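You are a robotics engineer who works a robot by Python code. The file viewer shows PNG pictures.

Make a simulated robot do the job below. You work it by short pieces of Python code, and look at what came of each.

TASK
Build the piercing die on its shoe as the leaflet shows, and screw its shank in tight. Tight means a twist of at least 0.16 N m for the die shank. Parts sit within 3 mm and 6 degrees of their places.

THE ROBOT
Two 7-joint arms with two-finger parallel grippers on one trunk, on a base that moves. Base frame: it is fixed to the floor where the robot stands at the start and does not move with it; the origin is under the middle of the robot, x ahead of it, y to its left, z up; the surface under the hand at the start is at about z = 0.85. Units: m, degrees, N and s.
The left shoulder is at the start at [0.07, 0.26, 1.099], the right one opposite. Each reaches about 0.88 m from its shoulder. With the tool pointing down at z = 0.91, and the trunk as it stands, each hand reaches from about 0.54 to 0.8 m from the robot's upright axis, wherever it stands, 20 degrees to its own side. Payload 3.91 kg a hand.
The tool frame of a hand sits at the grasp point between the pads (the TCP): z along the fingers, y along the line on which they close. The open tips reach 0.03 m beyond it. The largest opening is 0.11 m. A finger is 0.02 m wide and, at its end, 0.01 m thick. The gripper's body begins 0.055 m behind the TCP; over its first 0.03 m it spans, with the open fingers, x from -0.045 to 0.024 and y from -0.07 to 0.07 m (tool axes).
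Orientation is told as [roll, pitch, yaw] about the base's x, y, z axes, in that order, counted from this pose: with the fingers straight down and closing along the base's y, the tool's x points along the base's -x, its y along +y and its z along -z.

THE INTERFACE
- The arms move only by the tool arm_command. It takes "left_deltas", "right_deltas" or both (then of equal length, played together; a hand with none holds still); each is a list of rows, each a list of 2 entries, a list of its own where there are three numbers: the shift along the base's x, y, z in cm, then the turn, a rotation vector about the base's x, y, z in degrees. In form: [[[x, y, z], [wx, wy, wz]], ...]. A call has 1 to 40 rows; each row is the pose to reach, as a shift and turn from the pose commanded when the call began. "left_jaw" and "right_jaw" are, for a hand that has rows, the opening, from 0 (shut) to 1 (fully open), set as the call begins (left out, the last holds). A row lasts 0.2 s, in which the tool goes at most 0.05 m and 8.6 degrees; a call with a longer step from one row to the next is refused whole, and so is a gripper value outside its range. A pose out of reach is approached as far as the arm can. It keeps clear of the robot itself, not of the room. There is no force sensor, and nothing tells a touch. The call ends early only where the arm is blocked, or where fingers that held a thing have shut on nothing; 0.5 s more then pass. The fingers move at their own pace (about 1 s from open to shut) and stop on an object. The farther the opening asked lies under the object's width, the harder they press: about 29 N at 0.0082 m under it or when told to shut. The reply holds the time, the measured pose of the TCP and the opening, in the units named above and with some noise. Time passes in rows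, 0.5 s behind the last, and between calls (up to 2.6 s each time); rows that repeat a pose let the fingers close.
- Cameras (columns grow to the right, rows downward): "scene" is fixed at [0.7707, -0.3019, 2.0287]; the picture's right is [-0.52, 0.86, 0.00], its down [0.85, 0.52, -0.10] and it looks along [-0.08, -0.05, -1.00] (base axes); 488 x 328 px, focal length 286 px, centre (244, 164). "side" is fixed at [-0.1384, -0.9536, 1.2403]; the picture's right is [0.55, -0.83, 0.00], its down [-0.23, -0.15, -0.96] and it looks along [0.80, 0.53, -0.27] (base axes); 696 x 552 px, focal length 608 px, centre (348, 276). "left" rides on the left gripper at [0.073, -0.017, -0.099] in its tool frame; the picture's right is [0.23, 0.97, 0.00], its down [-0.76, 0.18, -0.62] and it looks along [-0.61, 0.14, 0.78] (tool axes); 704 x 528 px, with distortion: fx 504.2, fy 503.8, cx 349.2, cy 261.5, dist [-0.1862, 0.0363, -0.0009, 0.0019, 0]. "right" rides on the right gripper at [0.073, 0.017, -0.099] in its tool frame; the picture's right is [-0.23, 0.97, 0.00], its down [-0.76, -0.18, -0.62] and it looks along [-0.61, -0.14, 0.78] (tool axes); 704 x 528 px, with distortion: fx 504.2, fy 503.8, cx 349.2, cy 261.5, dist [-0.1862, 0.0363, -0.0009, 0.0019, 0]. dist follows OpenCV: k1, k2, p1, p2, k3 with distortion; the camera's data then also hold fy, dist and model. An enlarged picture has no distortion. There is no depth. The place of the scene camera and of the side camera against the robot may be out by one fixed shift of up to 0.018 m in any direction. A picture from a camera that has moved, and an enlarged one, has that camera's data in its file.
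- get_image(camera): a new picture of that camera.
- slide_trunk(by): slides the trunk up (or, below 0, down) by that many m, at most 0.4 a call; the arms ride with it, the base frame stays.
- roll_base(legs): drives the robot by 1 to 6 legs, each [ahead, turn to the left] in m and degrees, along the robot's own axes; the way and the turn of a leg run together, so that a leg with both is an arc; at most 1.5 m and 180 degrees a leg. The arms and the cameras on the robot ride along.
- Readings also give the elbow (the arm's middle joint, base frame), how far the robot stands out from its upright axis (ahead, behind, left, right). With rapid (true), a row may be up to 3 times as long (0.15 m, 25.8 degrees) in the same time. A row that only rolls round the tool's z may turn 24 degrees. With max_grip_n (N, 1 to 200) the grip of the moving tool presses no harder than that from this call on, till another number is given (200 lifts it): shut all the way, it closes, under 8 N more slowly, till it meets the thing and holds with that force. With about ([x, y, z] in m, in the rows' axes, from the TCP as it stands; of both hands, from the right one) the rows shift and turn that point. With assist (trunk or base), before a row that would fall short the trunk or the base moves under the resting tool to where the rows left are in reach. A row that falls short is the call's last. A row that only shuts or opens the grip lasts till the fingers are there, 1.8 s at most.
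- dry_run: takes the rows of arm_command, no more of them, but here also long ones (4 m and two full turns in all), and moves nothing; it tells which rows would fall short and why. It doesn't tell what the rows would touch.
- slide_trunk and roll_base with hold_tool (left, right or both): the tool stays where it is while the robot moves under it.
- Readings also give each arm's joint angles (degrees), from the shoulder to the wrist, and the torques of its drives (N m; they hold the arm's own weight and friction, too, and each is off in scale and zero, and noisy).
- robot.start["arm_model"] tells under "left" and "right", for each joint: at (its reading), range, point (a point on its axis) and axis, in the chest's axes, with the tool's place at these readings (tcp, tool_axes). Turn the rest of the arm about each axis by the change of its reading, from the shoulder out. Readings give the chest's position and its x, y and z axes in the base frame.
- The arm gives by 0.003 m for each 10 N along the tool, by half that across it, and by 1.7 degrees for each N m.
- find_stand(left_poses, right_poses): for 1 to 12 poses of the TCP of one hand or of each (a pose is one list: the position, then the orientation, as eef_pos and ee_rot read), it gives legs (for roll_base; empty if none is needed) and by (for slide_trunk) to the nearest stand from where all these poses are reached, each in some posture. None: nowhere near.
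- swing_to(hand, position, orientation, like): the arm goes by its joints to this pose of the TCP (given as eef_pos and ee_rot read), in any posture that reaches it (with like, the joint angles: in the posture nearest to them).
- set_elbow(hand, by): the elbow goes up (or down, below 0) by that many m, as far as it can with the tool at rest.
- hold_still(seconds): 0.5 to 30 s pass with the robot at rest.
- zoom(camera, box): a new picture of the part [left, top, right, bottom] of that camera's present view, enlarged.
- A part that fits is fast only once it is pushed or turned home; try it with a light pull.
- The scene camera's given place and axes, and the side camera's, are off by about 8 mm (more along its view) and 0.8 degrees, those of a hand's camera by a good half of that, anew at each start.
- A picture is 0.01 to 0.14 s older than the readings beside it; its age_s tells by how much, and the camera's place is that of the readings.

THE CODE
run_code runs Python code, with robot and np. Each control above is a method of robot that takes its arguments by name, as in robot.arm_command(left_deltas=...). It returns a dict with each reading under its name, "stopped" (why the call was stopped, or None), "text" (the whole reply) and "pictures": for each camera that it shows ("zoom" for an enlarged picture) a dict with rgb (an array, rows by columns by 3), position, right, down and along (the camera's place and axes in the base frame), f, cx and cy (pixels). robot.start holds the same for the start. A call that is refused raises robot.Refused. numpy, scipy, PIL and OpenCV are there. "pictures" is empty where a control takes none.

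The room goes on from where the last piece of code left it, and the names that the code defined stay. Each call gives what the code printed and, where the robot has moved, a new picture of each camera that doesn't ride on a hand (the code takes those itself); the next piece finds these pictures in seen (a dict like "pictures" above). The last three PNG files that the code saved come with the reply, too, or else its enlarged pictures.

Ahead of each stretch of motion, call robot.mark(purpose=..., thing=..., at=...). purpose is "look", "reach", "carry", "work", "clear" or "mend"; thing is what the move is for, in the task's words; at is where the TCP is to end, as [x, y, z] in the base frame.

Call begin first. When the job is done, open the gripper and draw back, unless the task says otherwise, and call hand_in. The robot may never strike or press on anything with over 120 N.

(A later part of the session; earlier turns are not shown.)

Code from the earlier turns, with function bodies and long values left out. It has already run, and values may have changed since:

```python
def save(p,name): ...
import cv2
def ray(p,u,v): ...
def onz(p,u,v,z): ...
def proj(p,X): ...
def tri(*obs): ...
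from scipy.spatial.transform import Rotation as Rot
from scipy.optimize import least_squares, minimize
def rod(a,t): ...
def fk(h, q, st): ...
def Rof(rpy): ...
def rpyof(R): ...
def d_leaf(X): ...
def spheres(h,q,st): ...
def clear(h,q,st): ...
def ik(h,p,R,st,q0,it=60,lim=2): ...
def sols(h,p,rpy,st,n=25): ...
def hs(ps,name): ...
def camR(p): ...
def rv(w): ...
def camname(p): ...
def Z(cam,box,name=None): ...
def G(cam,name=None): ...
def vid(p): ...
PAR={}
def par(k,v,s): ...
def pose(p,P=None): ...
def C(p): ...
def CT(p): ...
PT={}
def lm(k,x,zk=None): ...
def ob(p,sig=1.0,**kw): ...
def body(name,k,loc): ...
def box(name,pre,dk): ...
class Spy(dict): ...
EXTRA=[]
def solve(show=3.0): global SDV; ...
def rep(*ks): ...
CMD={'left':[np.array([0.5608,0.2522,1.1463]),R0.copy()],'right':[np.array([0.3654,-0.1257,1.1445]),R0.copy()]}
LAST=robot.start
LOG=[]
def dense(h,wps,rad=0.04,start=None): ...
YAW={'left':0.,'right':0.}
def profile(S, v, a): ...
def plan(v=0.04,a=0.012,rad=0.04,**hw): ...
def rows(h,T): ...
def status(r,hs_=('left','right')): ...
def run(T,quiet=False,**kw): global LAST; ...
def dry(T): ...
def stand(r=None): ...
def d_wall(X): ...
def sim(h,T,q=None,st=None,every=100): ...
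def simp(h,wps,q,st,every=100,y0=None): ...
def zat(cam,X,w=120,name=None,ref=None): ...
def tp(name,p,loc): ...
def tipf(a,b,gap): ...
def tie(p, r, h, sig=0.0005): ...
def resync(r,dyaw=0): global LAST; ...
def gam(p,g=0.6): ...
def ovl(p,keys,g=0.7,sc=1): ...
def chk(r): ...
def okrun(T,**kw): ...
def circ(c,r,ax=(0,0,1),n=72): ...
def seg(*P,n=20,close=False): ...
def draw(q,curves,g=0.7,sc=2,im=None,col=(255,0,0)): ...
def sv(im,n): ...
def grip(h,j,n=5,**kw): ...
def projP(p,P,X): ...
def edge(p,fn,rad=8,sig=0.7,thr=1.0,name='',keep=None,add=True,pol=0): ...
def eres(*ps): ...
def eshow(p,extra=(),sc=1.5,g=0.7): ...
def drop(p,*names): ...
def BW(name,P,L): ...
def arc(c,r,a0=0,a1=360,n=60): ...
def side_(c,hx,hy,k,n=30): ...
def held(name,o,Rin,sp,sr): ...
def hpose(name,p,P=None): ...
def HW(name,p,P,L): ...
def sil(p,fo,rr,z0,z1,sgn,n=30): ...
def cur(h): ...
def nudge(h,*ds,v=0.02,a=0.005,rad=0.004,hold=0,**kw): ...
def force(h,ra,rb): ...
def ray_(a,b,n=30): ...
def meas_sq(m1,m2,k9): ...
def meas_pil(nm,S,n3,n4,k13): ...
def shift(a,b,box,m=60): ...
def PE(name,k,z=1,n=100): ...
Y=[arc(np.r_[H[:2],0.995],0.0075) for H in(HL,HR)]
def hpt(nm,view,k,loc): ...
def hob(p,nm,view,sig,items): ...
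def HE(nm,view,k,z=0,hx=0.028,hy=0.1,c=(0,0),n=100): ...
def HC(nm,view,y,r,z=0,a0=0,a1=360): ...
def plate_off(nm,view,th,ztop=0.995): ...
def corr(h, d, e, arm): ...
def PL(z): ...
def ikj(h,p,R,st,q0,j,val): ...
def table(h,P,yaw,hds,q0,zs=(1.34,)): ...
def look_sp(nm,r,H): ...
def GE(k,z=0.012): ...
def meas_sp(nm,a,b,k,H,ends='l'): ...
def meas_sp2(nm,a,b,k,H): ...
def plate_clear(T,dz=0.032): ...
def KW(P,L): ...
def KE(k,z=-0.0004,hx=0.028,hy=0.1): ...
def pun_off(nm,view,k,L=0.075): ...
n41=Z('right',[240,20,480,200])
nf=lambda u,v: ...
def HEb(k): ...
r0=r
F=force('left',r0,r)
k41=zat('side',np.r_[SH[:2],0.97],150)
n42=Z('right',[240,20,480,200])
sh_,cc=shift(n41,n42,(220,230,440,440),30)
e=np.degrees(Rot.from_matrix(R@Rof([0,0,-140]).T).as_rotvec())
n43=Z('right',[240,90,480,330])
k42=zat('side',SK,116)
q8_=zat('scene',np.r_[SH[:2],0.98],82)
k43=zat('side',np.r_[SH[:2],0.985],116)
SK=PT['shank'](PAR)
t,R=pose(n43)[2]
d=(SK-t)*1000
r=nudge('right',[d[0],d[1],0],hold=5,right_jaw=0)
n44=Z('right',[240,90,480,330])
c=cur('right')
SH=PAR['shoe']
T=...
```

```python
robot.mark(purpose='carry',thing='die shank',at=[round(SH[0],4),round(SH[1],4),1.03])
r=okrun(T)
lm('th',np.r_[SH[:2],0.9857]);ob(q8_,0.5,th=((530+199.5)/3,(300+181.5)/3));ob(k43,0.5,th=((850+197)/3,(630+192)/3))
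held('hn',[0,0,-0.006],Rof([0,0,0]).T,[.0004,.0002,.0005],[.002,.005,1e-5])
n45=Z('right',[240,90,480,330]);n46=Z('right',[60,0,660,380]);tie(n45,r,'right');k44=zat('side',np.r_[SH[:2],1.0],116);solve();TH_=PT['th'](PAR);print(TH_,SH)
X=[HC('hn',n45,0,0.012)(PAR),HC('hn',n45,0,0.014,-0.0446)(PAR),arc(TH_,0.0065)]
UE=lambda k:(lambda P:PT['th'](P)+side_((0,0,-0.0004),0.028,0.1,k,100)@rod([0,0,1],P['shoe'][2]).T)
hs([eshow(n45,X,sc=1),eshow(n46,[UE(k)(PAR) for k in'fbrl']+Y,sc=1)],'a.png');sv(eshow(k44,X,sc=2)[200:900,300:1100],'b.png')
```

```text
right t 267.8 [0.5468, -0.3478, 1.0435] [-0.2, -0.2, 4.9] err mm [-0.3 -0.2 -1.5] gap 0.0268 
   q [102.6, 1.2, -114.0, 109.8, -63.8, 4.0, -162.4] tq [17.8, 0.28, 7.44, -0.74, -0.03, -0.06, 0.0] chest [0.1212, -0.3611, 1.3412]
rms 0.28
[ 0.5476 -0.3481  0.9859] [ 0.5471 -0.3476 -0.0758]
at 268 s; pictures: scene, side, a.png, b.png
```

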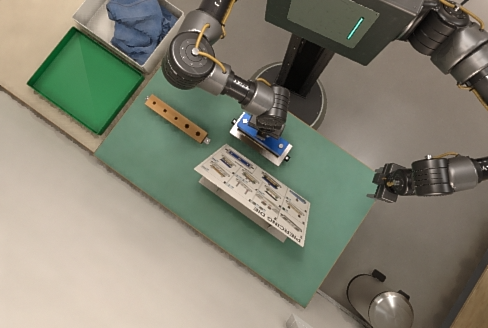

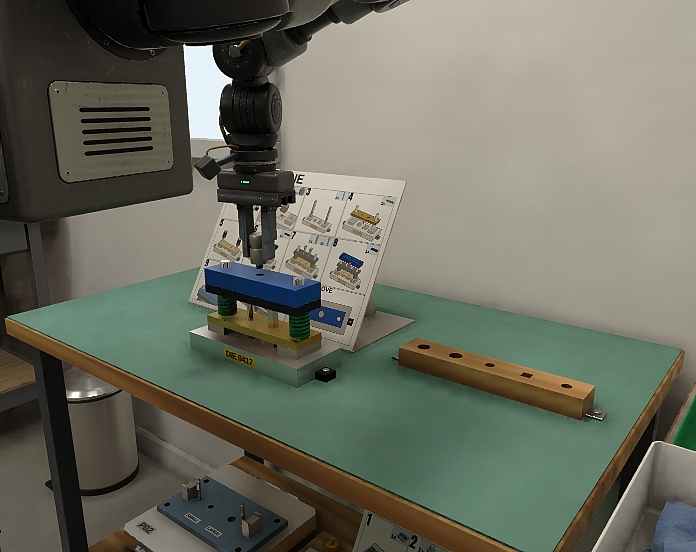

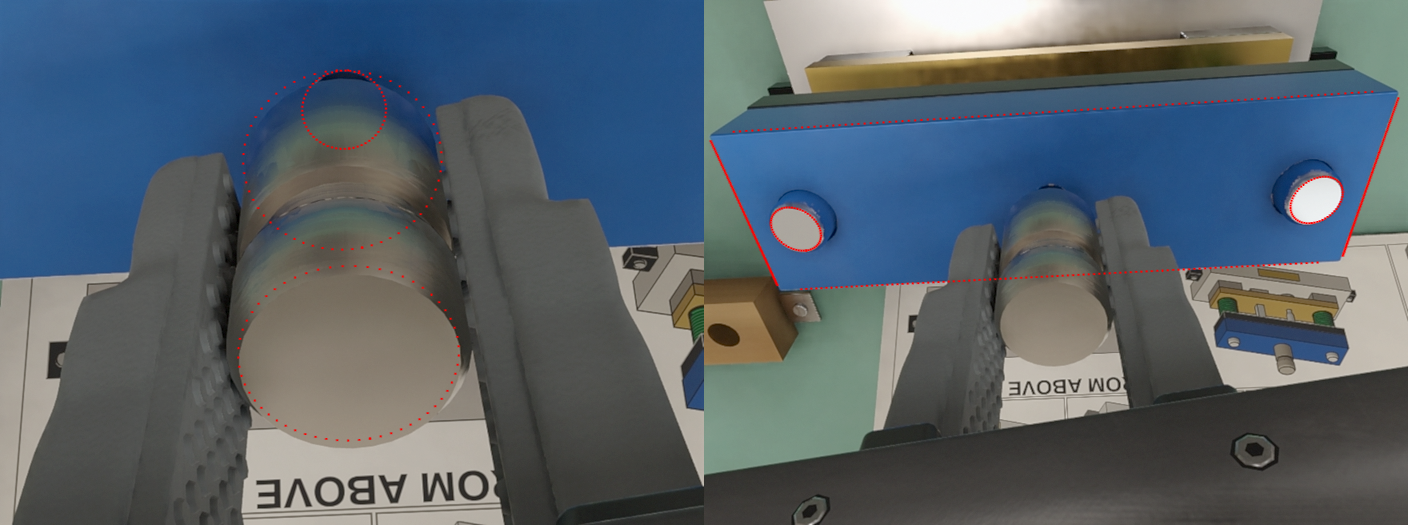

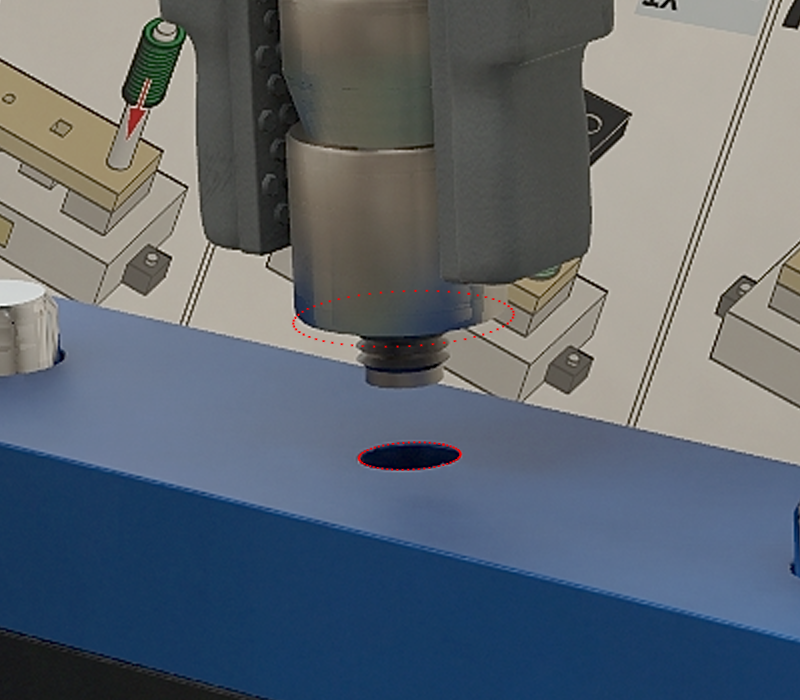

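```python
par('skd',[0.012,0.0437,0.0535],np.array([0.0002,0.001,0.002]))
edge(n45,lambda P:HW('hn',n45,P,arc((0,0,0),P['skd'][0])),9,name='top')
edge(n45,lambda P:HW('hn',n45,P,arc((0,0,-P['skd'][1]),0.014,110,225)),6,name='bot')
edge(n46,UE('b'),3,name='b',keep=lambda u,v:(u<235)|(u>480));edge(n46,UE('r'),3,name='r');edge(n46,UE('l'),3,name='l')
edge(k44,sil(k44,lambda P:hpose('hn',n45,P),lambda P:0.014,-0.043,-0.036,-1,12),3,name='sl')
edge(k44,lambda P:HW('hn',n45,P,arc((0,0,-P['skd'][1]-0.0002),0.0139,150,260)),4,name='bot')
hob(k44,'hn',n45,0.5,[(lambda P:(0,0,-P['skd'][2]),((300+405)/2,(200+378)/2))])
solve();eres(n45,n46,k44);rep('hn','skd','p_th',vid(n45))
t,R=hpose('hn',n45);d=(t-PAR['skd'][2]*R[:,2]-PT['th'](PAR))*1000;e=np.degrees(np.cross([0,0,1],R[:,2]));print(d,e)
sv(cv2.resize(gam(k44,0.5)[255:305,320:385],None,fx=12,fy=12,interpolation=cv2.INTER_CUBIC),'a.png')
```

```text
rms 0.28
[('top', 55, 0.4), ('bot', 59, 0.8), ('b', 47, 0.6), ('r', 100, 0.5), ('l', 100, 0.2), ('sl', 12, 0.5), ('bot', 57, 0.3)]
hn [-0.7 -0.  -0.4  0.2 -0.3  0. ] +- [0.2 0.1 0.3 1.5 3.6 0. ]
skd [12.  44.  53.4] +- [0.1 0.2 0.3]
p_th [ 547.6 -348.   985.7] +- [0.2 0.2 0.3]
v_0.4725_-0.3381_1.1408 [-0.3  0.9  0.8 -0.  -0.3  0.1] +- [0.2 0.2 0.2 0.8 0.8 0.8]
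[ 0.0533 -0.2825 10.5644] [-0.1524 -0.211   0.    ]
at 268 s; pictures: a.png
```

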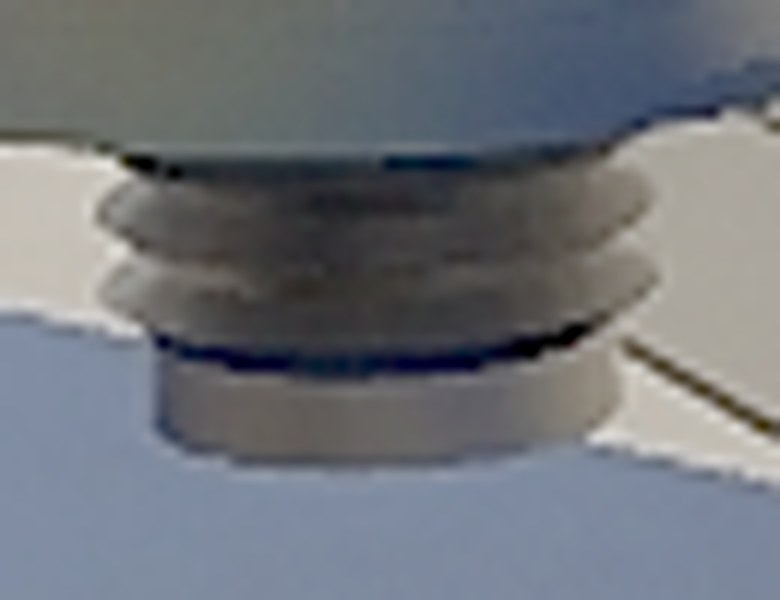

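```python
s,o=corr('right',d,e,[0,0,-0.047]);r0=r
r=nudge('right',[s[0],s[1],-6,*o],[s[0],s[1],s[2]-5.5,*o],v=0.004,a=0.002);F=force('right',r0,r);print(F)
def shank_h(k,guess,a0=150,a1=260,rad=6):
    TH_=PT['th'](PAR);par('_h',guess,0.01);PAR['_h'][0]=guess
    f=edge(k,lambda P:arc(TH_+[0,0,P['_h'][0]],0.0139,a0,a1),rad,add=False)
    s_=least_squares(lambda x:f({**PAR,'_h':x}),[guess],x_scale=1e-3,loss='soft_l1');return round(s_.x[0]*1000,2)
k45=zat('side',np.r_[SH[:2],1.0],116);print(shift(k44,k45,(298,160,362,200),80))
sv(cv2.resize(gam(k45,0.6)[100:400,200:500],None,fx=3,fy=3,interpolation=cv2.INTER_CUBIC),'a.png')
```

```text
right t 269.2 [0.5476, -0.3477, 1.0327] [0.2, 0.2, 4.9] err mm [ 0.4 -0.2  3.8] gap 0.0268 
   q [101.0, 1.1, -114.9, 108.8, -63.1, 2.9, -163.4] tq [14.8, -0.66, 5.23, -1.21, 0.15, -0.16, -0.09] chest [0.1197, -0.3603, 1.342]
[-0.7 -1.   9.9]
(array([ 1.7 , 48.18]), 0.93)
at 269 s; pictures: scene, side, a.png
```

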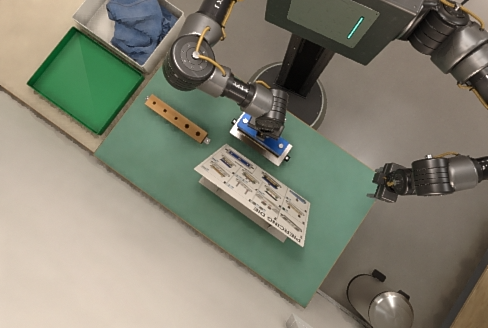

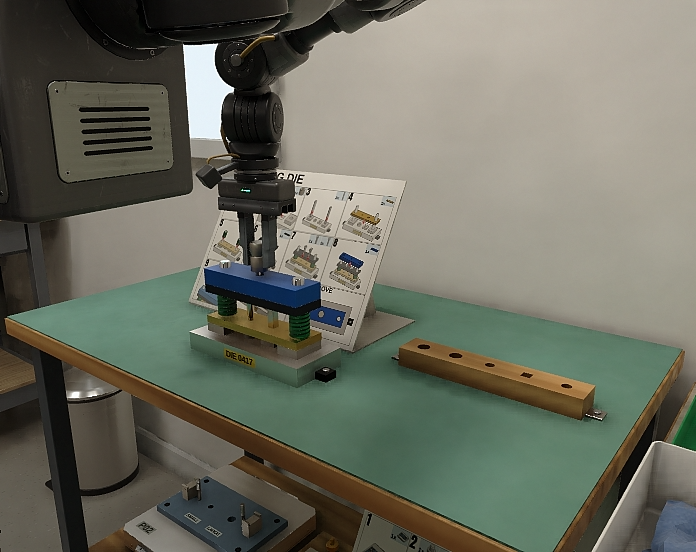

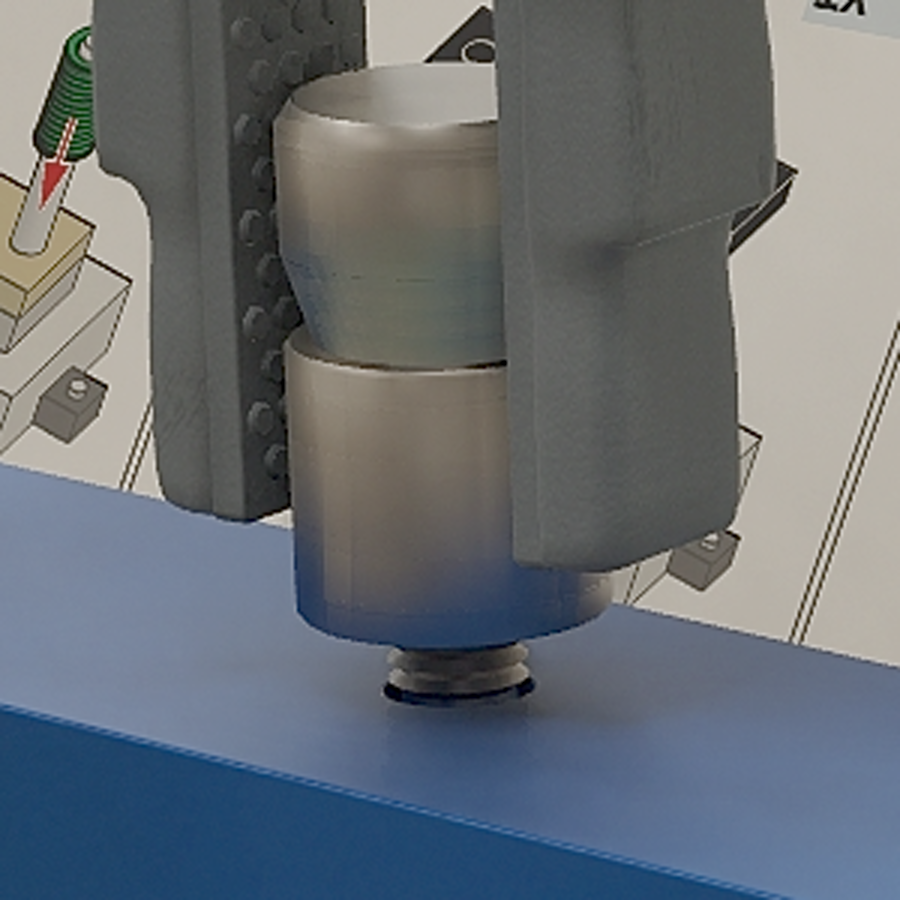

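```python
def roll(ang,dz=0,off=0,v=16,a=6,end=(0,0,0),lead=0,**kw):
    global LAST
    p0,Rs=CMD['right'];z=Rs[:,2];o=Rs@np.array([off/1000,0,0]);u=np.r_[np.zeros(lead),profile(abs(ang),v,a)];rw=[]
    for f in u:
        Q=rod(z,np.radians(ang*f));sft=o-Q@o+(np.array([0,0,dz])+np.array(end))/1000*f
        rw.append([(sft*100).round(5).tolist(),(z*ang*f).round(5).tolist()])
    r=robot.arm_command(right_deltas=rw,**kw);CMD['right']=[p0+sft,Q@Rs];YAW['right']-=ang;LAST=r;LOG.append({k:x for k,x in r.items() if k!='pictures'});status(r,['right']);chk(r);return r
def view(name='a.png'):
    k=zat('side',np.r_[SH[:2],1.0],116);n=Z('right',[240,90,480,330])
    hs([cv2.resize(gam(k,0.6)[110:373,200:500],(600,525),interpolation=cv2.INTER_CUBIC),gam(n)],name);return k,n
robot.mark(purpose='work',thing='die shank',at=[0.5476,-0.348,1.024])
try: r=roll(325,dz=-0.8,off=-0.7,v=14)
except robot.Refused as ex:
    print(ex);r=roll(322,dz=-0.8,off=-0.7,v=8.5)
print(force('right',r0,r));k46,n47=view()
```

```text
right t 274.8 [0.5474, -0.3485, 1.0302] [0.0, -0.2, 40.1] err mm [ 0.  -0.6  2.1] gap 0.0268 
   q [95.7, 3.0, -107.7, 108.1, -71.6, 0.0, 159.8] tq [15.48, -0.52, 6.91, -1.5, 0.29, -0.23, -0.03] chest [0.12, -0.3601, 1.3417]
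[-0.7 -1.8  5.8]
at 275 s; pictures: scene, side, a.png
```

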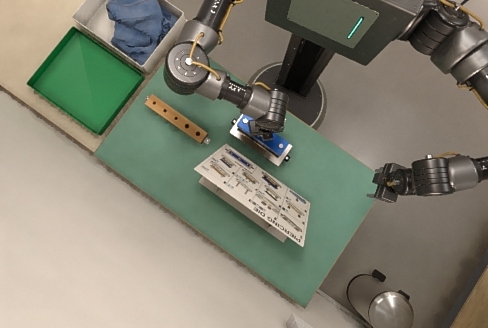

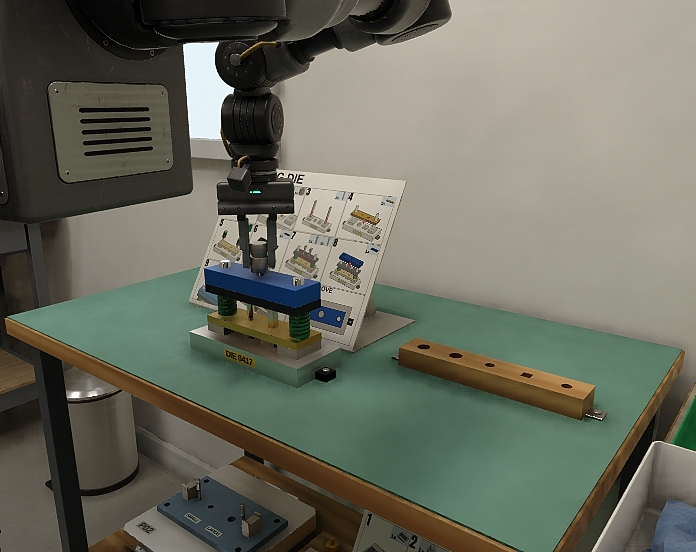

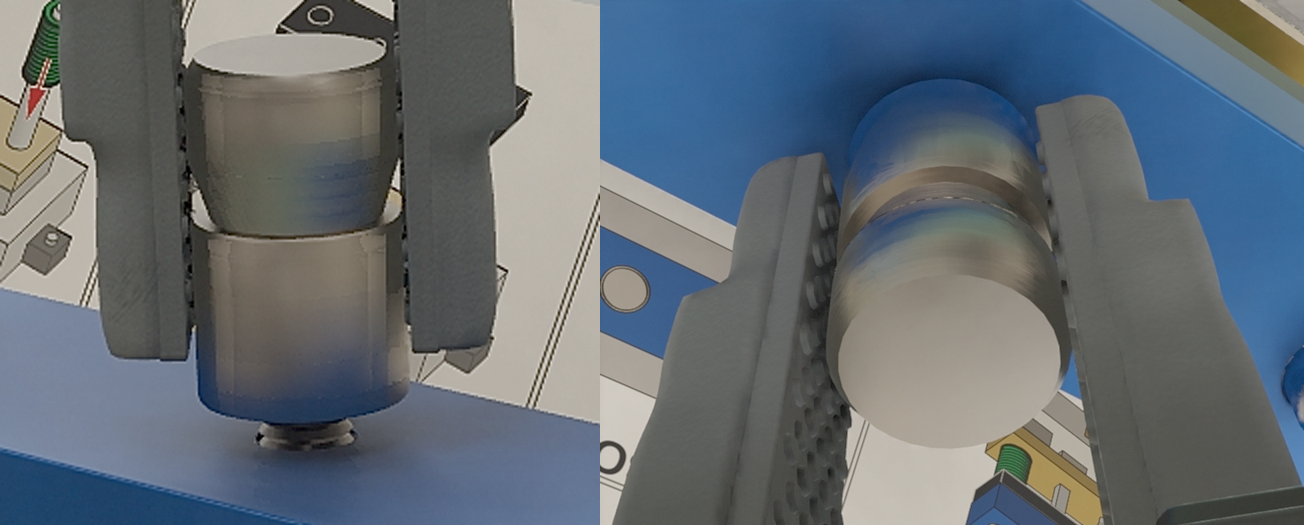

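```python
def top_h(k,guess):
    TH_=PT['th'](PAR);PAR['_h']=np.array([guess/1000])
    f=edge(k,lambda P:arc(TH_+[0,0,P['_h'][0]+0.044],0.012),4,add=False)
    s_=least_squares(lambda x:f({**PAR,'_h':x}),[guess/1000],x_scale=1e-3,loss='soft_l1');return round(s_.x[0]*1000,2)
print('shoulder',top_h(k46,5.9))
def stroke(ang=325,first=False,**kw):
    r=grip('right',0.36,n=1,quiet=True);assert r['right_finger_gap']>0.035
    e_=CMD['right'][1]@np.array([-0.7,0,0]) if first else np.zeros(3)
    rf=roll(-325,dz=2.0 if first else 0.5,v=23,a=9,end=e_)
    r=roll(ang,dz=-1.75*ang/360-0.5,v=16,lead=5,right_jaw=0,**kw);print(force('right',rf,r));return r
r=stroke(first=True);k47,n48=view();print('shoulder',top_h(k47,4.3))
```

```text
shoulder 6.55
right t 279.1 [0.5477, -0.3486, 1.029] [-0.1, 0.0, 5.1] err mm [-0.2 -1.2 -1.1] gap 0.0398 
   q [111.9, -6.1, -131.1, 110.3, -42.8, 7.3, -158.4] tq [16.66, 1.57, 5.15, -2.3, 0.04, 0.09, -0.1] chest [0.1216, -0.3618, 1.3408]
right t 285.5 [0.5486, -0.348, 1.0276] [-0.1, -0.2, 39.9] err mm [ 0.7 -0.6 -0.5] gap 0.0263 
   q [96.2, 2.6, -109.0, 107.8, -70.3, 0.1, 159.9] tq [15.58, 0.05, 6.86, 0.13, -0.01, 0.32, -0.04] chest [0.1219, -0.363, 1.3426]
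[ 3.5  0.4 -3.4]
shoulder 5.11
at 286 s; pictures: scene, side, a.png
```

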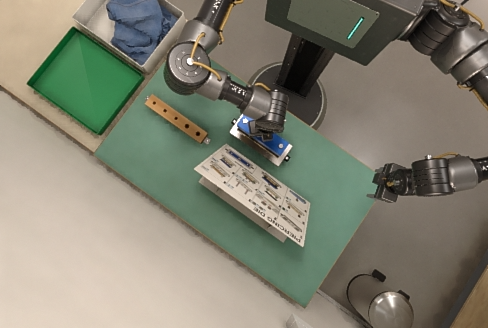

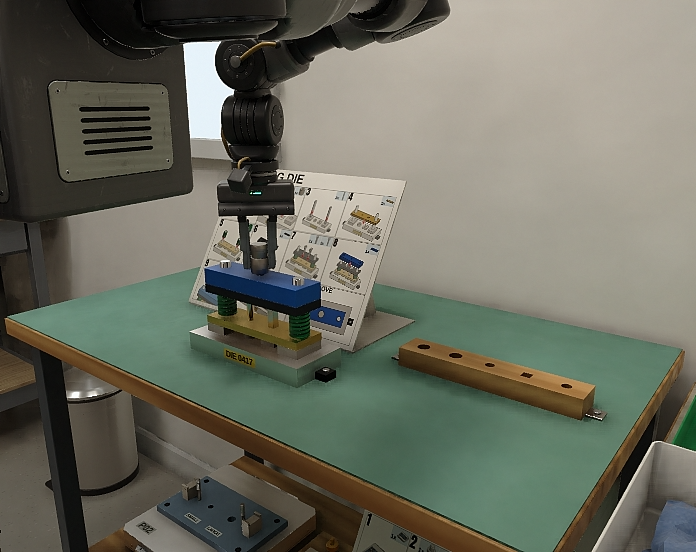

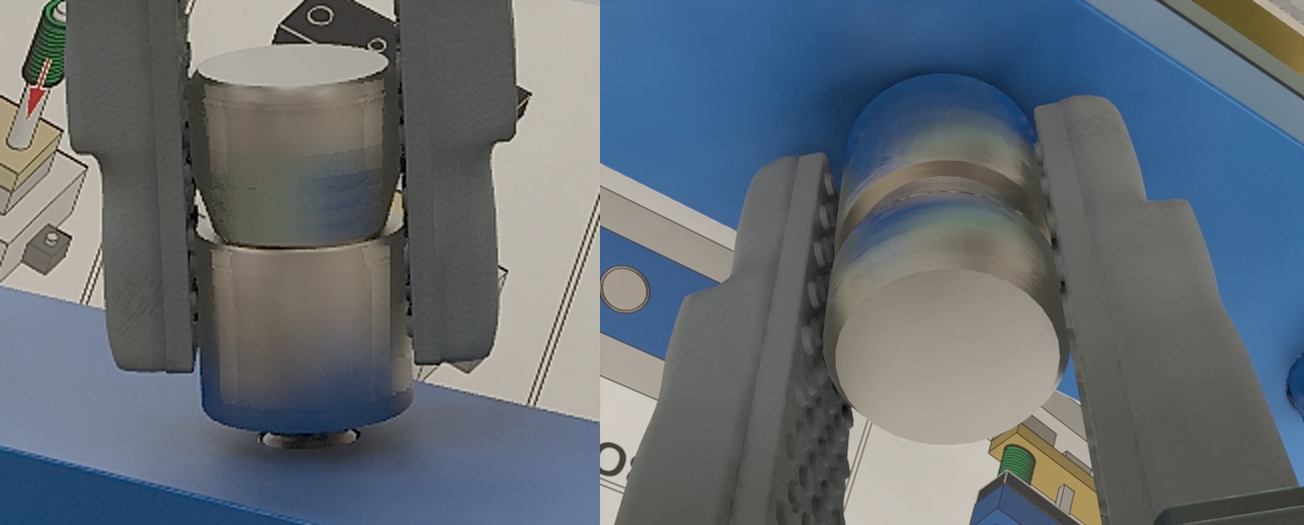

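```python
r=stroke();k48,n49=view();hh=top_h(k48,3.6);print('shoulder',hh)
assert 3.0<hh<4.1
r=stroke();k49,n50=view();print('shoulder',top_h(k49,2.0))
```

```text
right t 290.2 [0.548, -0.3472, 1.0281] [0.0, -0.1, 5.2] err mm [ 0.1  0.2 -0.5] gap 0.0392 
   q [110.7, -5.5, -130.2, 110.0, -44.1, 6.5, -159.0] tq [17.14, 0.5, 4.91, -2.08, 0.01, -0.03, -0.06] chest [0.1221, -0.3634, 1.3429]
right t 296.6 [0.5467, -0.3478, 1.0268] [0.0, -0.1, 40.0] err mm [-1.2 -0.4  0.3] gap 0.0268 
   q [95.4, 3.0, -107.6, 107.8, -71.8, -0.1, 159.6] tq [16.29, -0.34, 7.66, -2.14, 0.18, -0.38, 0.02] chest [0.1215, -0.362, 1.3411]
[-0.2 -2.  -3. ]
shoulder 3.47
right t 301.0 [0.5476, -0.3481, 1.0254] [0.1, 0.1, 5.3] err mm [-0.3 -0.7 -1.6] gap 0.0396 
   q [111.4, -6.3, -131.5, 110.0, -42.5, 6.9, -158.5] tq [17.18, 1.7, 4.95, -2.06, 0.0, -0.01, -0.13] chest [0.1216, -0.3618, 1.3426]
right t 307.2 [0.5487, -0.3472, 1.0242] [-0.1, -0.2, 40.2] err mm [ 0.8  0.2 -0.7] gap 0.0263 
   q [96.6, 2.5, -109.4, 107.9, -69.8, 0.3, 159.8] tq [17.37, -0.94, 7.73, -1.89, -0.02, -0.04, 0.01] chest [0.1234, -0.3614, 1.3396]
[ 1.2 -1.  -5.5]
shoulder 1.95
at 307 s; pictures: scene, side, a.png
```

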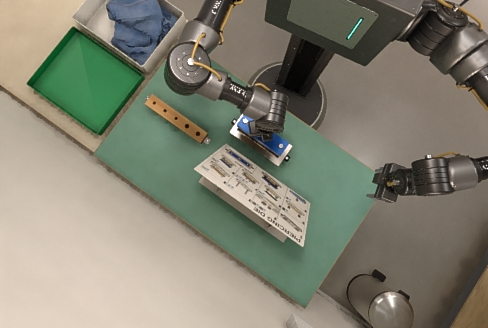

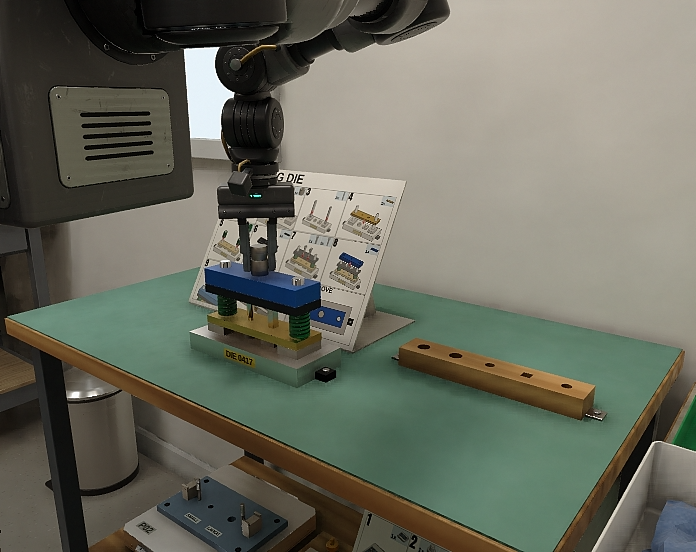

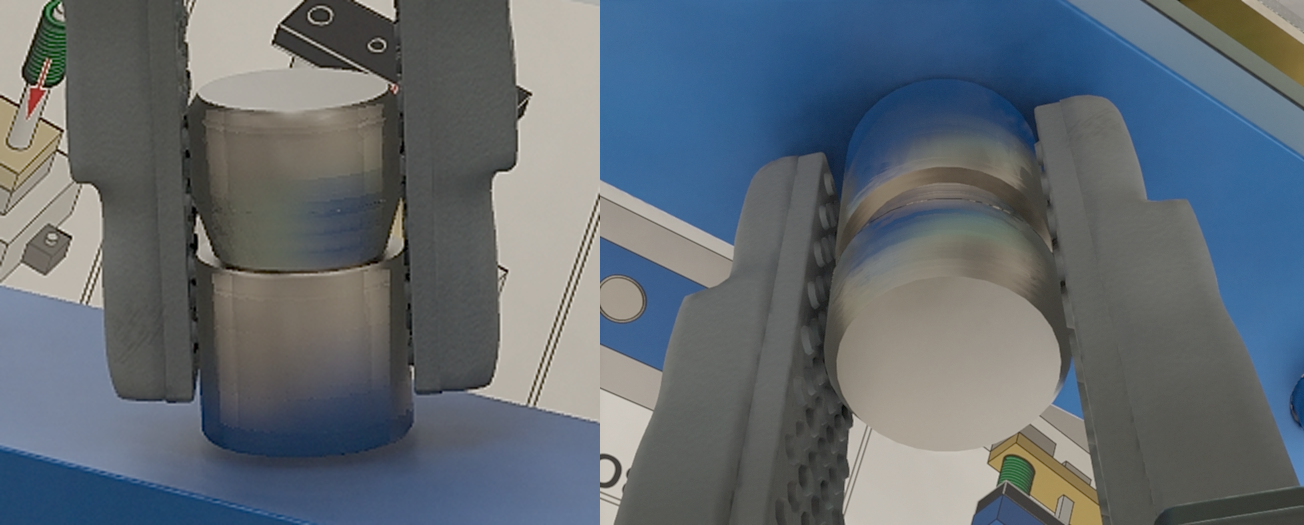

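```python
import inspect
print(CMD, YAW)
print({k:v for k,v in LAST.items() if k not in('pictures','text')} if isinstance(LAST,dict) else LAST)
k,n=view()
print(top_h(k,1.9))
```

```text
{'left': [array([0.52, 0.06, 1.09]), array([[-0.1736,  0.9848,  0.    ],
       [ 0.9848,  0.1736,  0.    ],
       [ 0.    ,  0.    , -1.    ]])], 'right': [array([ 0.5479, -0.3474,  1.0249]), array([[-0.766 , -0.6428, -0.0037],
       [-0.6428,  0.766 ,  0.0027],
       [ 0.0011,  0.0044, -1.    ]])]} {'left': np.float64(-80.0), 'right': np.float64(-319.99970741397675)}
{'stopped': None, 'clock': 307.2, 'left_eef_pos': [0.5185, 0.0595, 1.0927], 'left_ee_rot': [-0.1, 0.1, -79.9], 'left_finger_gap': 0.0772, 'left_joint angles': [112.4, 55.9, -118.5, 120.6, -75.6, 5.8, 66.7], 'left_joint torques': [14.91, -3.16, 4.42, -0.55, -0.17, -0.2, -0.17], 'left_elbow': [0.36, 0.2246, 1.4157], 'right_eef_pos': [0.5487, -0.3472, 1.0242], 'right_ee_rot': [-0.1, -0.2, 40.2], 'right_finger_gap': 0.0263, 'right_joint angles': [96.6, 2.5, -109.4, 107.9, -69.8, 0.3, 159.8], 'right_joint torques': [17.37, -0.94, 7.73, -1.89, -0.02, -0.04, 0.01], 'right_elbow': [0.5925, -0.5653, 1.3731], "right joints allow a turn about the tool's z of": [10.0, -340.0], 'trunk travel left (down, up)': [-0.852, 0.088], 'robot x, y, heading': [0.1236, -0.3617, 5.5], 'stands out': [0.512, 0.284, 0.636, 0.327], 'chest position': [0.1234, -0.3614, 1.3396], 'chest axes': [[0.9952, 0.0975, 0.0], [-0.0975, 0.9952, 0.0], [0.0, 0.0, 1.0]]}
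1.95
at 307 s; pictures: a.png
```

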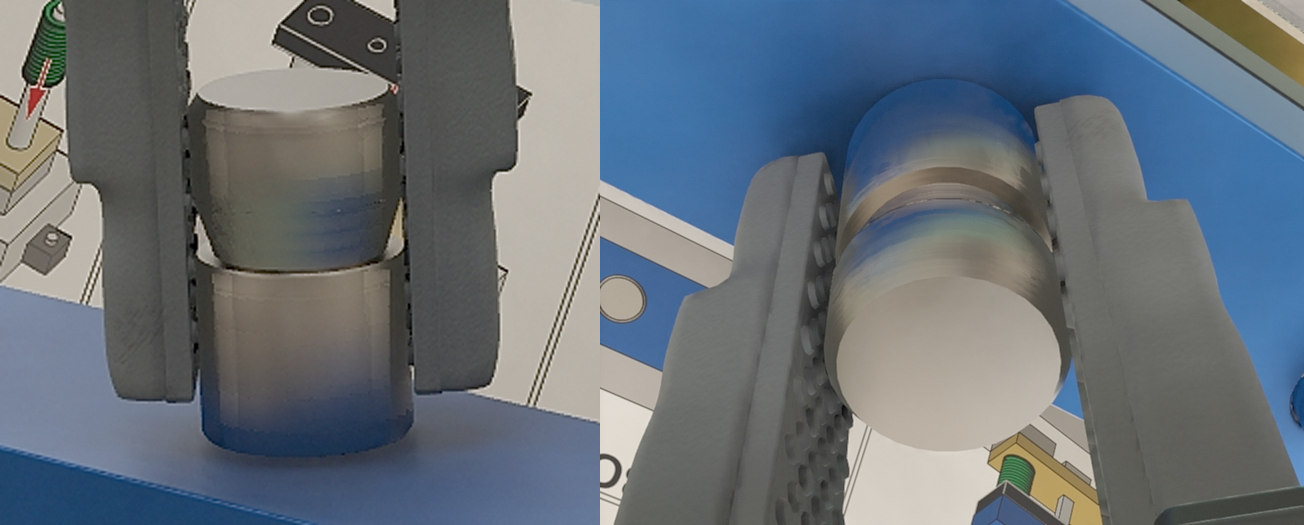

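```python
robot.mark(purpose='work',thing='die shank',at=[0.548,-0.3475,1.023])
r=stroke(250)
print(r['right_joint torques'],r['right_joint angles'],r['right_ee_rot'],YAW)
k,n=view();print(top_h(k,0.7))
```

```text
right t 311.8 [0.5488, -0.3468, 1.0244] [0.0, 0.1, 5.4] err mm [ 0.9  0.6 -1. ] gap 0.0395 
   q [110.7, -5.7, -130.7, 109.8, -43.6, 6.7, -159.1] tq [17.37, 1.01, 5.08, -2.47, 0.06, 0.01, -0.13] chest [0.1207, -0.3611, 1.3414]
right t 317.4 [0.5486, -0.3477, 1.024] [-0.1, -0.5, 115.5] err mm [ 0.7 -0.3  0.3] gap 0.0266 
   q [96.6, 2.6, -110.5, 107.8, -68.3, 0.3, 84.1] tq [15.76, 0.36, 6.6, -0.85, -0.12, -0.12, 0.4] chest [0.1213, -0.3622, 1.3426]
[ 1.5  0.1 -1.4]
[15.76, 0.36, 6.6, -0.85, -0.12, -0.12, 0.4] [96.6, 2.6, -110.5, 107.8, -68.3, 0.3, 84.1] [-0.1, -0.5, 115.5] {'left': np.float64(-80.0), 'right': np.float64(-244.99970741397675)}
1.28
at 317 s; pictures: scene, side, a.png
```

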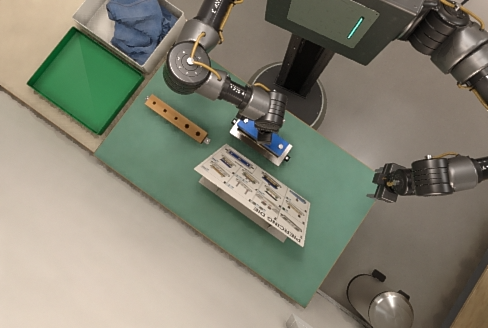

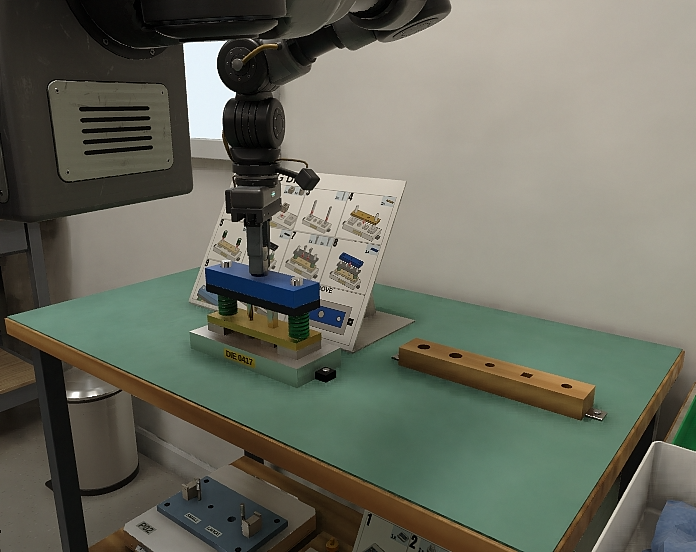

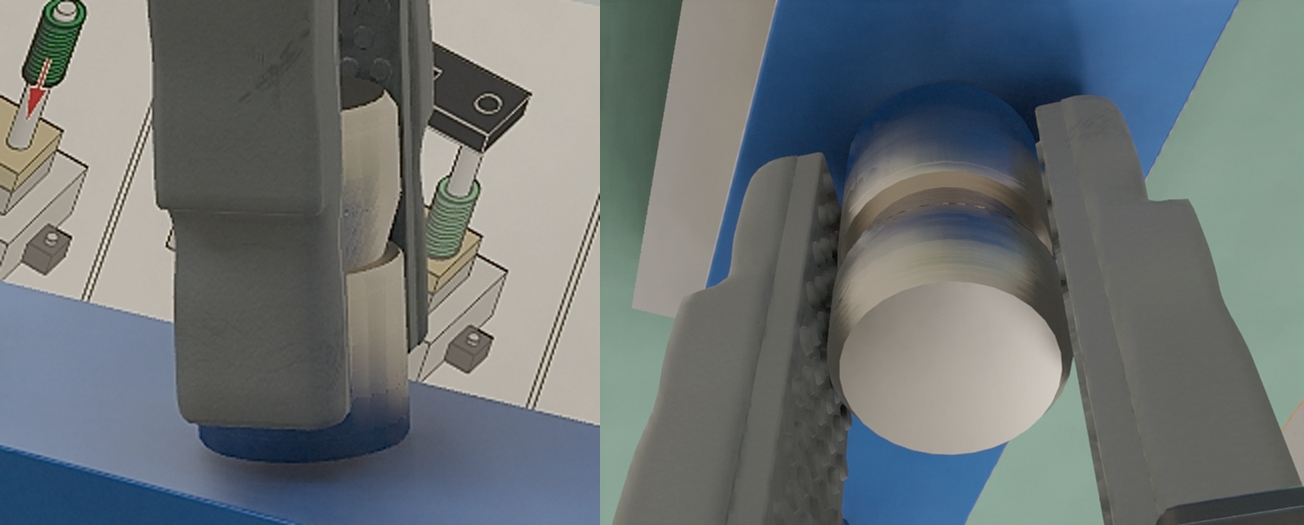

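```python
TH_=PT['th'](PAR);print(TH_)
ks=[zat('side',np.r_[SH[:2],1.0],116) for i in range(6)]
k=dict(ks[0]);k['rgb']=np.mean([x['rgb'].astype(float) for x in ks],0).round().astype(np.uint8)
print(k['rgb'].shape)
sv(cv2.resize(gam(k,0.6)[270:380,260:440],None,fx=7,fy=7,interpolation=cv2.INTER_CUBIC),'a.png')
sv(gam(k,0.7),'b.png')
for l in LOG[-14:]: print(l['clock'],l['right_joint angles'][6],l['right_joint torques'][6],l['right_ee_rot'],l['right_finger_gap'])
```

```text
[ 0.5476 -0.348   0.9857]
(552, 696, 3)
269.2 -163.4 -0.09 [0.2, 0.2, 4.9] 0.0268
274.8 159.8 -0.03 [0.0, -0.2, 40.1] 0.0268
275.3 159.9 -0.16 [-0.2, -0.1, 39.8] 0.0398
279.1 -158.4 -0.1 [-0.1, 0.0, 5.1] 0.0398
285.5 159.9 -0.04 [-0.1, -0.2, 39.9] 0.0263
286.3 159.6 -0.11 [-0.1, -0.2, 40.2] 0.0392
290.2 -159.0 -0.06 [0.0, -0.1, 5.2] 0.0392
296.6 159.6 0.02 [0.0, -0.1, 40.0] 0.0268
297.3 159.6 -0.12 [0.0, -0.1, 39.9] 0.0396
301.0 -158.5 -0.13 [0.1, 0.1, 5.3] 0.0396
307.2 159.8 0.01 [-0.1, -0.2, 40.2] 0.0263
308.0 159.8 -0.08 [0.0, -0.1, 40.1] 0.0395
311.8 -159.1 -0.13 [0.0, 0.1, 5.4] 0.0395
317.4 84.1 0.4 [-0.1, -0.5, 115.5] 0.0266
at 317 s; pictures: a.png, b.png
```

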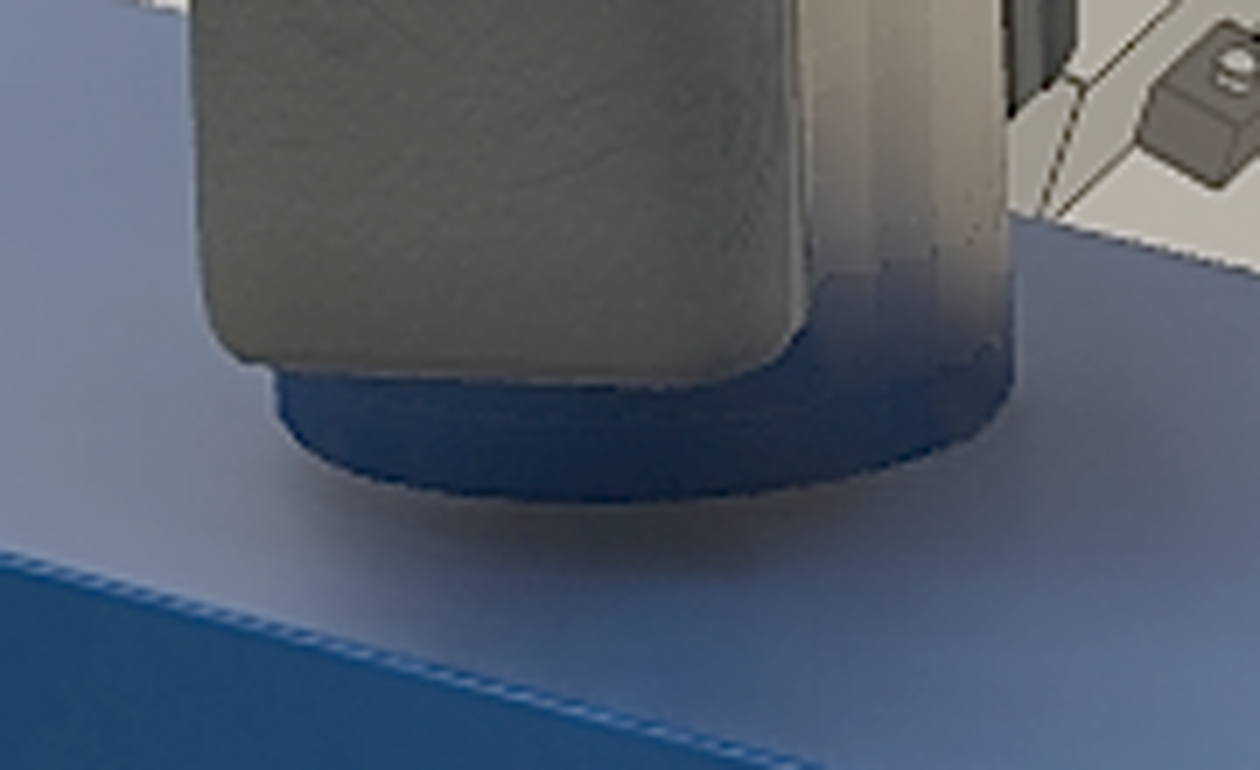

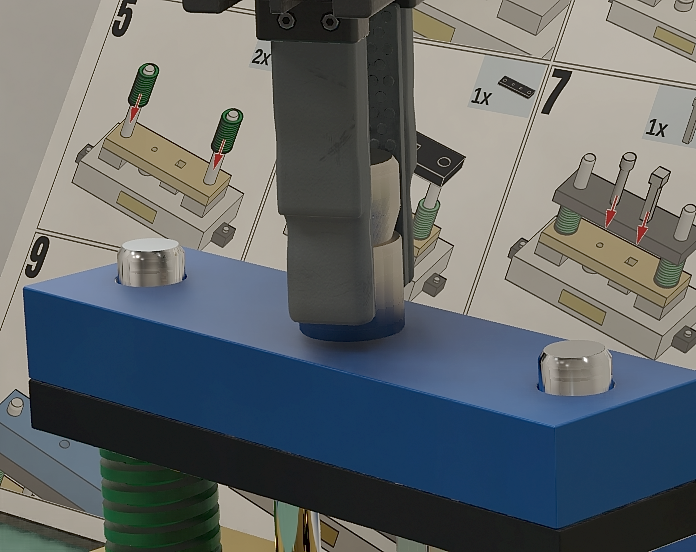

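```python
print([x for x in PAR.keys() if not str(x).startswith('c')][:80]); print(list(PT.keys()))
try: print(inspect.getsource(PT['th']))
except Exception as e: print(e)
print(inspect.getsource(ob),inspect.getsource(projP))
k.pop('_f',None);k.pop('_m',None)
PAR['_h']=np.array([0.001,0,0,0.0125])
f=edge(k,lambda P:arc(TH_+[P['_h'][1]*0.66,-P['_h'][1]*0.75,P['_h'][0]],P['_h'][3],140,305,50),4,add=False)
s_=least_squares(lambda x:f({**PAR,'_h':np.r_[x[0],x[1],0,0.0125]}),[0.001,0],x_scale=1e-3,loss='soft_l1');print(s_.x*1000,np.std(s_.fun)*f.sg)
s_=least_squares(lambda x:f({**PAR,'_h':np.r_[x[0],x[1],0,x[2]]}),[0.001,0,0.0125],x_scale=1e-3,loss='soft_l1');print(s_.x*1000,np.std(s_.fun)*f.sg)
names=[(f_.name) for f_ in EXTRA[-40:]];print(names)
sv(eshow(k,[arc(TH_,0.0125)]+[f_.fn(PAR) for f_ in EXTRA[-40:]],sc=2),'a.png')
```

```text
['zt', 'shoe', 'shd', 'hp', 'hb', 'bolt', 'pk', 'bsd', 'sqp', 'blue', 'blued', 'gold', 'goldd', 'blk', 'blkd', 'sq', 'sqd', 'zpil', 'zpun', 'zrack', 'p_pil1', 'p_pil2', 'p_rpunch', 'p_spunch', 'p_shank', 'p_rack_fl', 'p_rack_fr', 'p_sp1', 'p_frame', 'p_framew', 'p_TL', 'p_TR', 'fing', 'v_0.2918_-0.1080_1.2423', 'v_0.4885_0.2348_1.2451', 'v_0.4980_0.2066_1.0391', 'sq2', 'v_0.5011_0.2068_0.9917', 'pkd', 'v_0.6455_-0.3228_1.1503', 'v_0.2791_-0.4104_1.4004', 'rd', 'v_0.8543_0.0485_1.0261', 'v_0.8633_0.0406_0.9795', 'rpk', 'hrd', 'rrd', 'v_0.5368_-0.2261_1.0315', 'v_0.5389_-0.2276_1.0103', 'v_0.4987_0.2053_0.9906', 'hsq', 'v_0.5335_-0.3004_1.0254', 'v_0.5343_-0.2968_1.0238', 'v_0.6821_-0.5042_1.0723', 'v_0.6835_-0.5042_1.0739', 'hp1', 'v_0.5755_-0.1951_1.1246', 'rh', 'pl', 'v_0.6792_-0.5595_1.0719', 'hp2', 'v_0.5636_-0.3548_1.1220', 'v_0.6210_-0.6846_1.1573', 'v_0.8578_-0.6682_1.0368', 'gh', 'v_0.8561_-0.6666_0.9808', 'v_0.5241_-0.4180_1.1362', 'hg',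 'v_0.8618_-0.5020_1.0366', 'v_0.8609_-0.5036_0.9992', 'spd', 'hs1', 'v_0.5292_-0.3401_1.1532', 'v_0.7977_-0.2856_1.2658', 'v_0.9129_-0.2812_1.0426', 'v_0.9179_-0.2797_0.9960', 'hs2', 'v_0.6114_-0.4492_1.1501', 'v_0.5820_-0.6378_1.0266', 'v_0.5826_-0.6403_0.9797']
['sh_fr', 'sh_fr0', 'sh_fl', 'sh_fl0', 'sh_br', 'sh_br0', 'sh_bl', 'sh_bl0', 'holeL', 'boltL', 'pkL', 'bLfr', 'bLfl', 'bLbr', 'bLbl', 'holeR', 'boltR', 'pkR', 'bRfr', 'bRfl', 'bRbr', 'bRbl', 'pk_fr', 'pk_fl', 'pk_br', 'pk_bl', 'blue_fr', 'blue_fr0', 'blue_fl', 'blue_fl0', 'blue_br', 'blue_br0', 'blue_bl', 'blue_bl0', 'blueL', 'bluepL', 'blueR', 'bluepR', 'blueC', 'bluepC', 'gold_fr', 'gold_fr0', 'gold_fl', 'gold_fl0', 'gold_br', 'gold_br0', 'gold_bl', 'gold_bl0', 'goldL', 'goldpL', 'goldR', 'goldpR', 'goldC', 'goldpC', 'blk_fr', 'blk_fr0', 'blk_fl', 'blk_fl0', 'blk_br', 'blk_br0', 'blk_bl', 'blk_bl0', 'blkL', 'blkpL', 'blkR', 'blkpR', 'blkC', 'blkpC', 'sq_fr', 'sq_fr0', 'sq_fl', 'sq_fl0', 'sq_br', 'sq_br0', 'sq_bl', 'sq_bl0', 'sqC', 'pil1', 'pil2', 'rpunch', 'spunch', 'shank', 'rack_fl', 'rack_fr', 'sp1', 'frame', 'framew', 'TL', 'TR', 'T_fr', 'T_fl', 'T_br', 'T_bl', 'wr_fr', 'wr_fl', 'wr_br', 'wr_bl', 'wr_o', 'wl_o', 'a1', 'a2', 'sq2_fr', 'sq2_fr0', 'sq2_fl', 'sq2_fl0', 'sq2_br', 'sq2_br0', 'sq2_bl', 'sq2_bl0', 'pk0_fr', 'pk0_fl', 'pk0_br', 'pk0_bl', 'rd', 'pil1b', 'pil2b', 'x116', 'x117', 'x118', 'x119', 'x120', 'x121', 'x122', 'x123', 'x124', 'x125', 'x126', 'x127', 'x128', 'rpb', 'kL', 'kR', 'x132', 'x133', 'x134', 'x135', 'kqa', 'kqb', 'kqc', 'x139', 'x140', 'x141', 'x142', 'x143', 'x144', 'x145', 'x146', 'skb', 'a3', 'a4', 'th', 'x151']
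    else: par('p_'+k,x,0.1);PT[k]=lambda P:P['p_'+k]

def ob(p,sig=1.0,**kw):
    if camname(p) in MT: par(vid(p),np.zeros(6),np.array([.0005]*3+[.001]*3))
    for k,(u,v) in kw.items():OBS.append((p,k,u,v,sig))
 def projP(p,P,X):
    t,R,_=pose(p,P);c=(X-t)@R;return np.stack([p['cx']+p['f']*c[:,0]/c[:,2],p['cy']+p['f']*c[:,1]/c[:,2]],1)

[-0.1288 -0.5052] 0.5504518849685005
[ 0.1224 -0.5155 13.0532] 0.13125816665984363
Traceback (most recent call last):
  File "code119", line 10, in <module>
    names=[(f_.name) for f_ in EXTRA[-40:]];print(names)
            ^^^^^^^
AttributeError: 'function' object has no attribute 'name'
at 317 s; pictures: none, as the robot has not moved
```

```python
rs=[robot.get_image(camera='right') for i in range(8)]
print([ (x.get('right_joint torques') or [None])[-1] for x in rs],[ (x.get('right_ee_rot') or [None])[-1] for x in rs],[x.get('clock') for x in rs])
print(rs[0]['text'][:600])
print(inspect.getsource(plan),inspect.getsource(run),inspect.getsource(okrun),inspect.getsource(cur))
print(cur('right'))
```

```text
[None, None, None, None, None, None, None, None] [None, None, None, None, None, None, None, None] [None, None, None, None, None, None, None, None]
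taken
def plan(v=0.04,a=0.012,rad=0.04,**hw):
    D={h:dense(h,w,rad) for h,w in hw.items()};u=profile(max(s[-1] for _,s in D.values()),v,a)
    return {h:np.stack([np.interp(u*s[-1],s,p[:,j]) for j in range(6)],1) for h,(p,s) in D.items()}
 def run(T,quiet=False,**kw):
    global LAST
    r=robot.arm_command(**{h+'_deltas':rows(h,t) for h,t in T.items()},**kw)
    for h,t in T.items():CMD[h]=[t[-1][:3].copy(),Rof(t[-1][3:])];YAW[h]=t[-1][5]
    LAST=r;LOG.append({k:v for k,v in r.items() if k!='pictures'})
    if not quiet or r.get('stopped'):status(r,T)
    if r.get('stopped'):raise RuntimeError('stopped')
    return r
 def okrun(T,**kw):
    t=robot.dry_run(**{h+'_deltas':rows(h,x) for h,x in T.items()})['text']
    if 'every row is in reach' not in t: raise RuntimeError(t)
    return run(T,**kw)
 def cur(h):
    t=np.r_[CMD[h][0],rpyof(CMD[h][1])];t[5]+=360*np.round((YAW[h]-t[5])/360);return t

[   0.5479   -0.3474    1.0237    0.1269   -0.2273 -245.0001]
at 317 s; pictures: none, as the robot has not moved
```

```python
robot.mark(purpose='clear',thing='die shank',at=[0.55,-0.56,1.13])
r=grip('right',0.5,n=1)
assert r['right_finger_gap']>0.045
T=plan(right=[[0.548,-0.3474,1.12,-245],[0.55,-0.56,1.13,-245]],rad=0.035)
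r=okrun(T)
k=zat('side',np.r_[SH[:2],0.95],200,'a.png')
k2=zat('scene',np.r_[SH[:2],0.95],100,'b.png')
k3=zat('side',np.r_[SH[:2],1.0],116,'c.png');print(top_h(k3,1.2))
```

```text
right t 318.1 [0.5479, -0.3475, 1.023] [0.2, -0.5, 115.0] err mm [-0.  -0.1 -0.7] gap 0.0551 
   q [96.4, 2.6, -110.5, 107.7, -68.4, 0.2, 84.7] tq [17.49, -0.87, 7.98, -0.88, 0.0, -0.08, -0.06] chest [0.1217, -0.3622, 1.3426]
right t 320.8 [0.55, -0.5607, 1.1283] [-0.2, 0.0, 115.0] err mm [ 0.  -0.7 -1.7] gap 0.0551 
   q [115.1, 36.6, -113.6, 133.1, -70.5, 9.0, 74.5] tq [14.5, -2.78, 6.38, -2.5, -0.14, 0.09, -0.03] chest [0.1216, -0.3627, 1.3422]
1.23
at 321 s; pictures: scene, side, a.png, b.png, c.png
```

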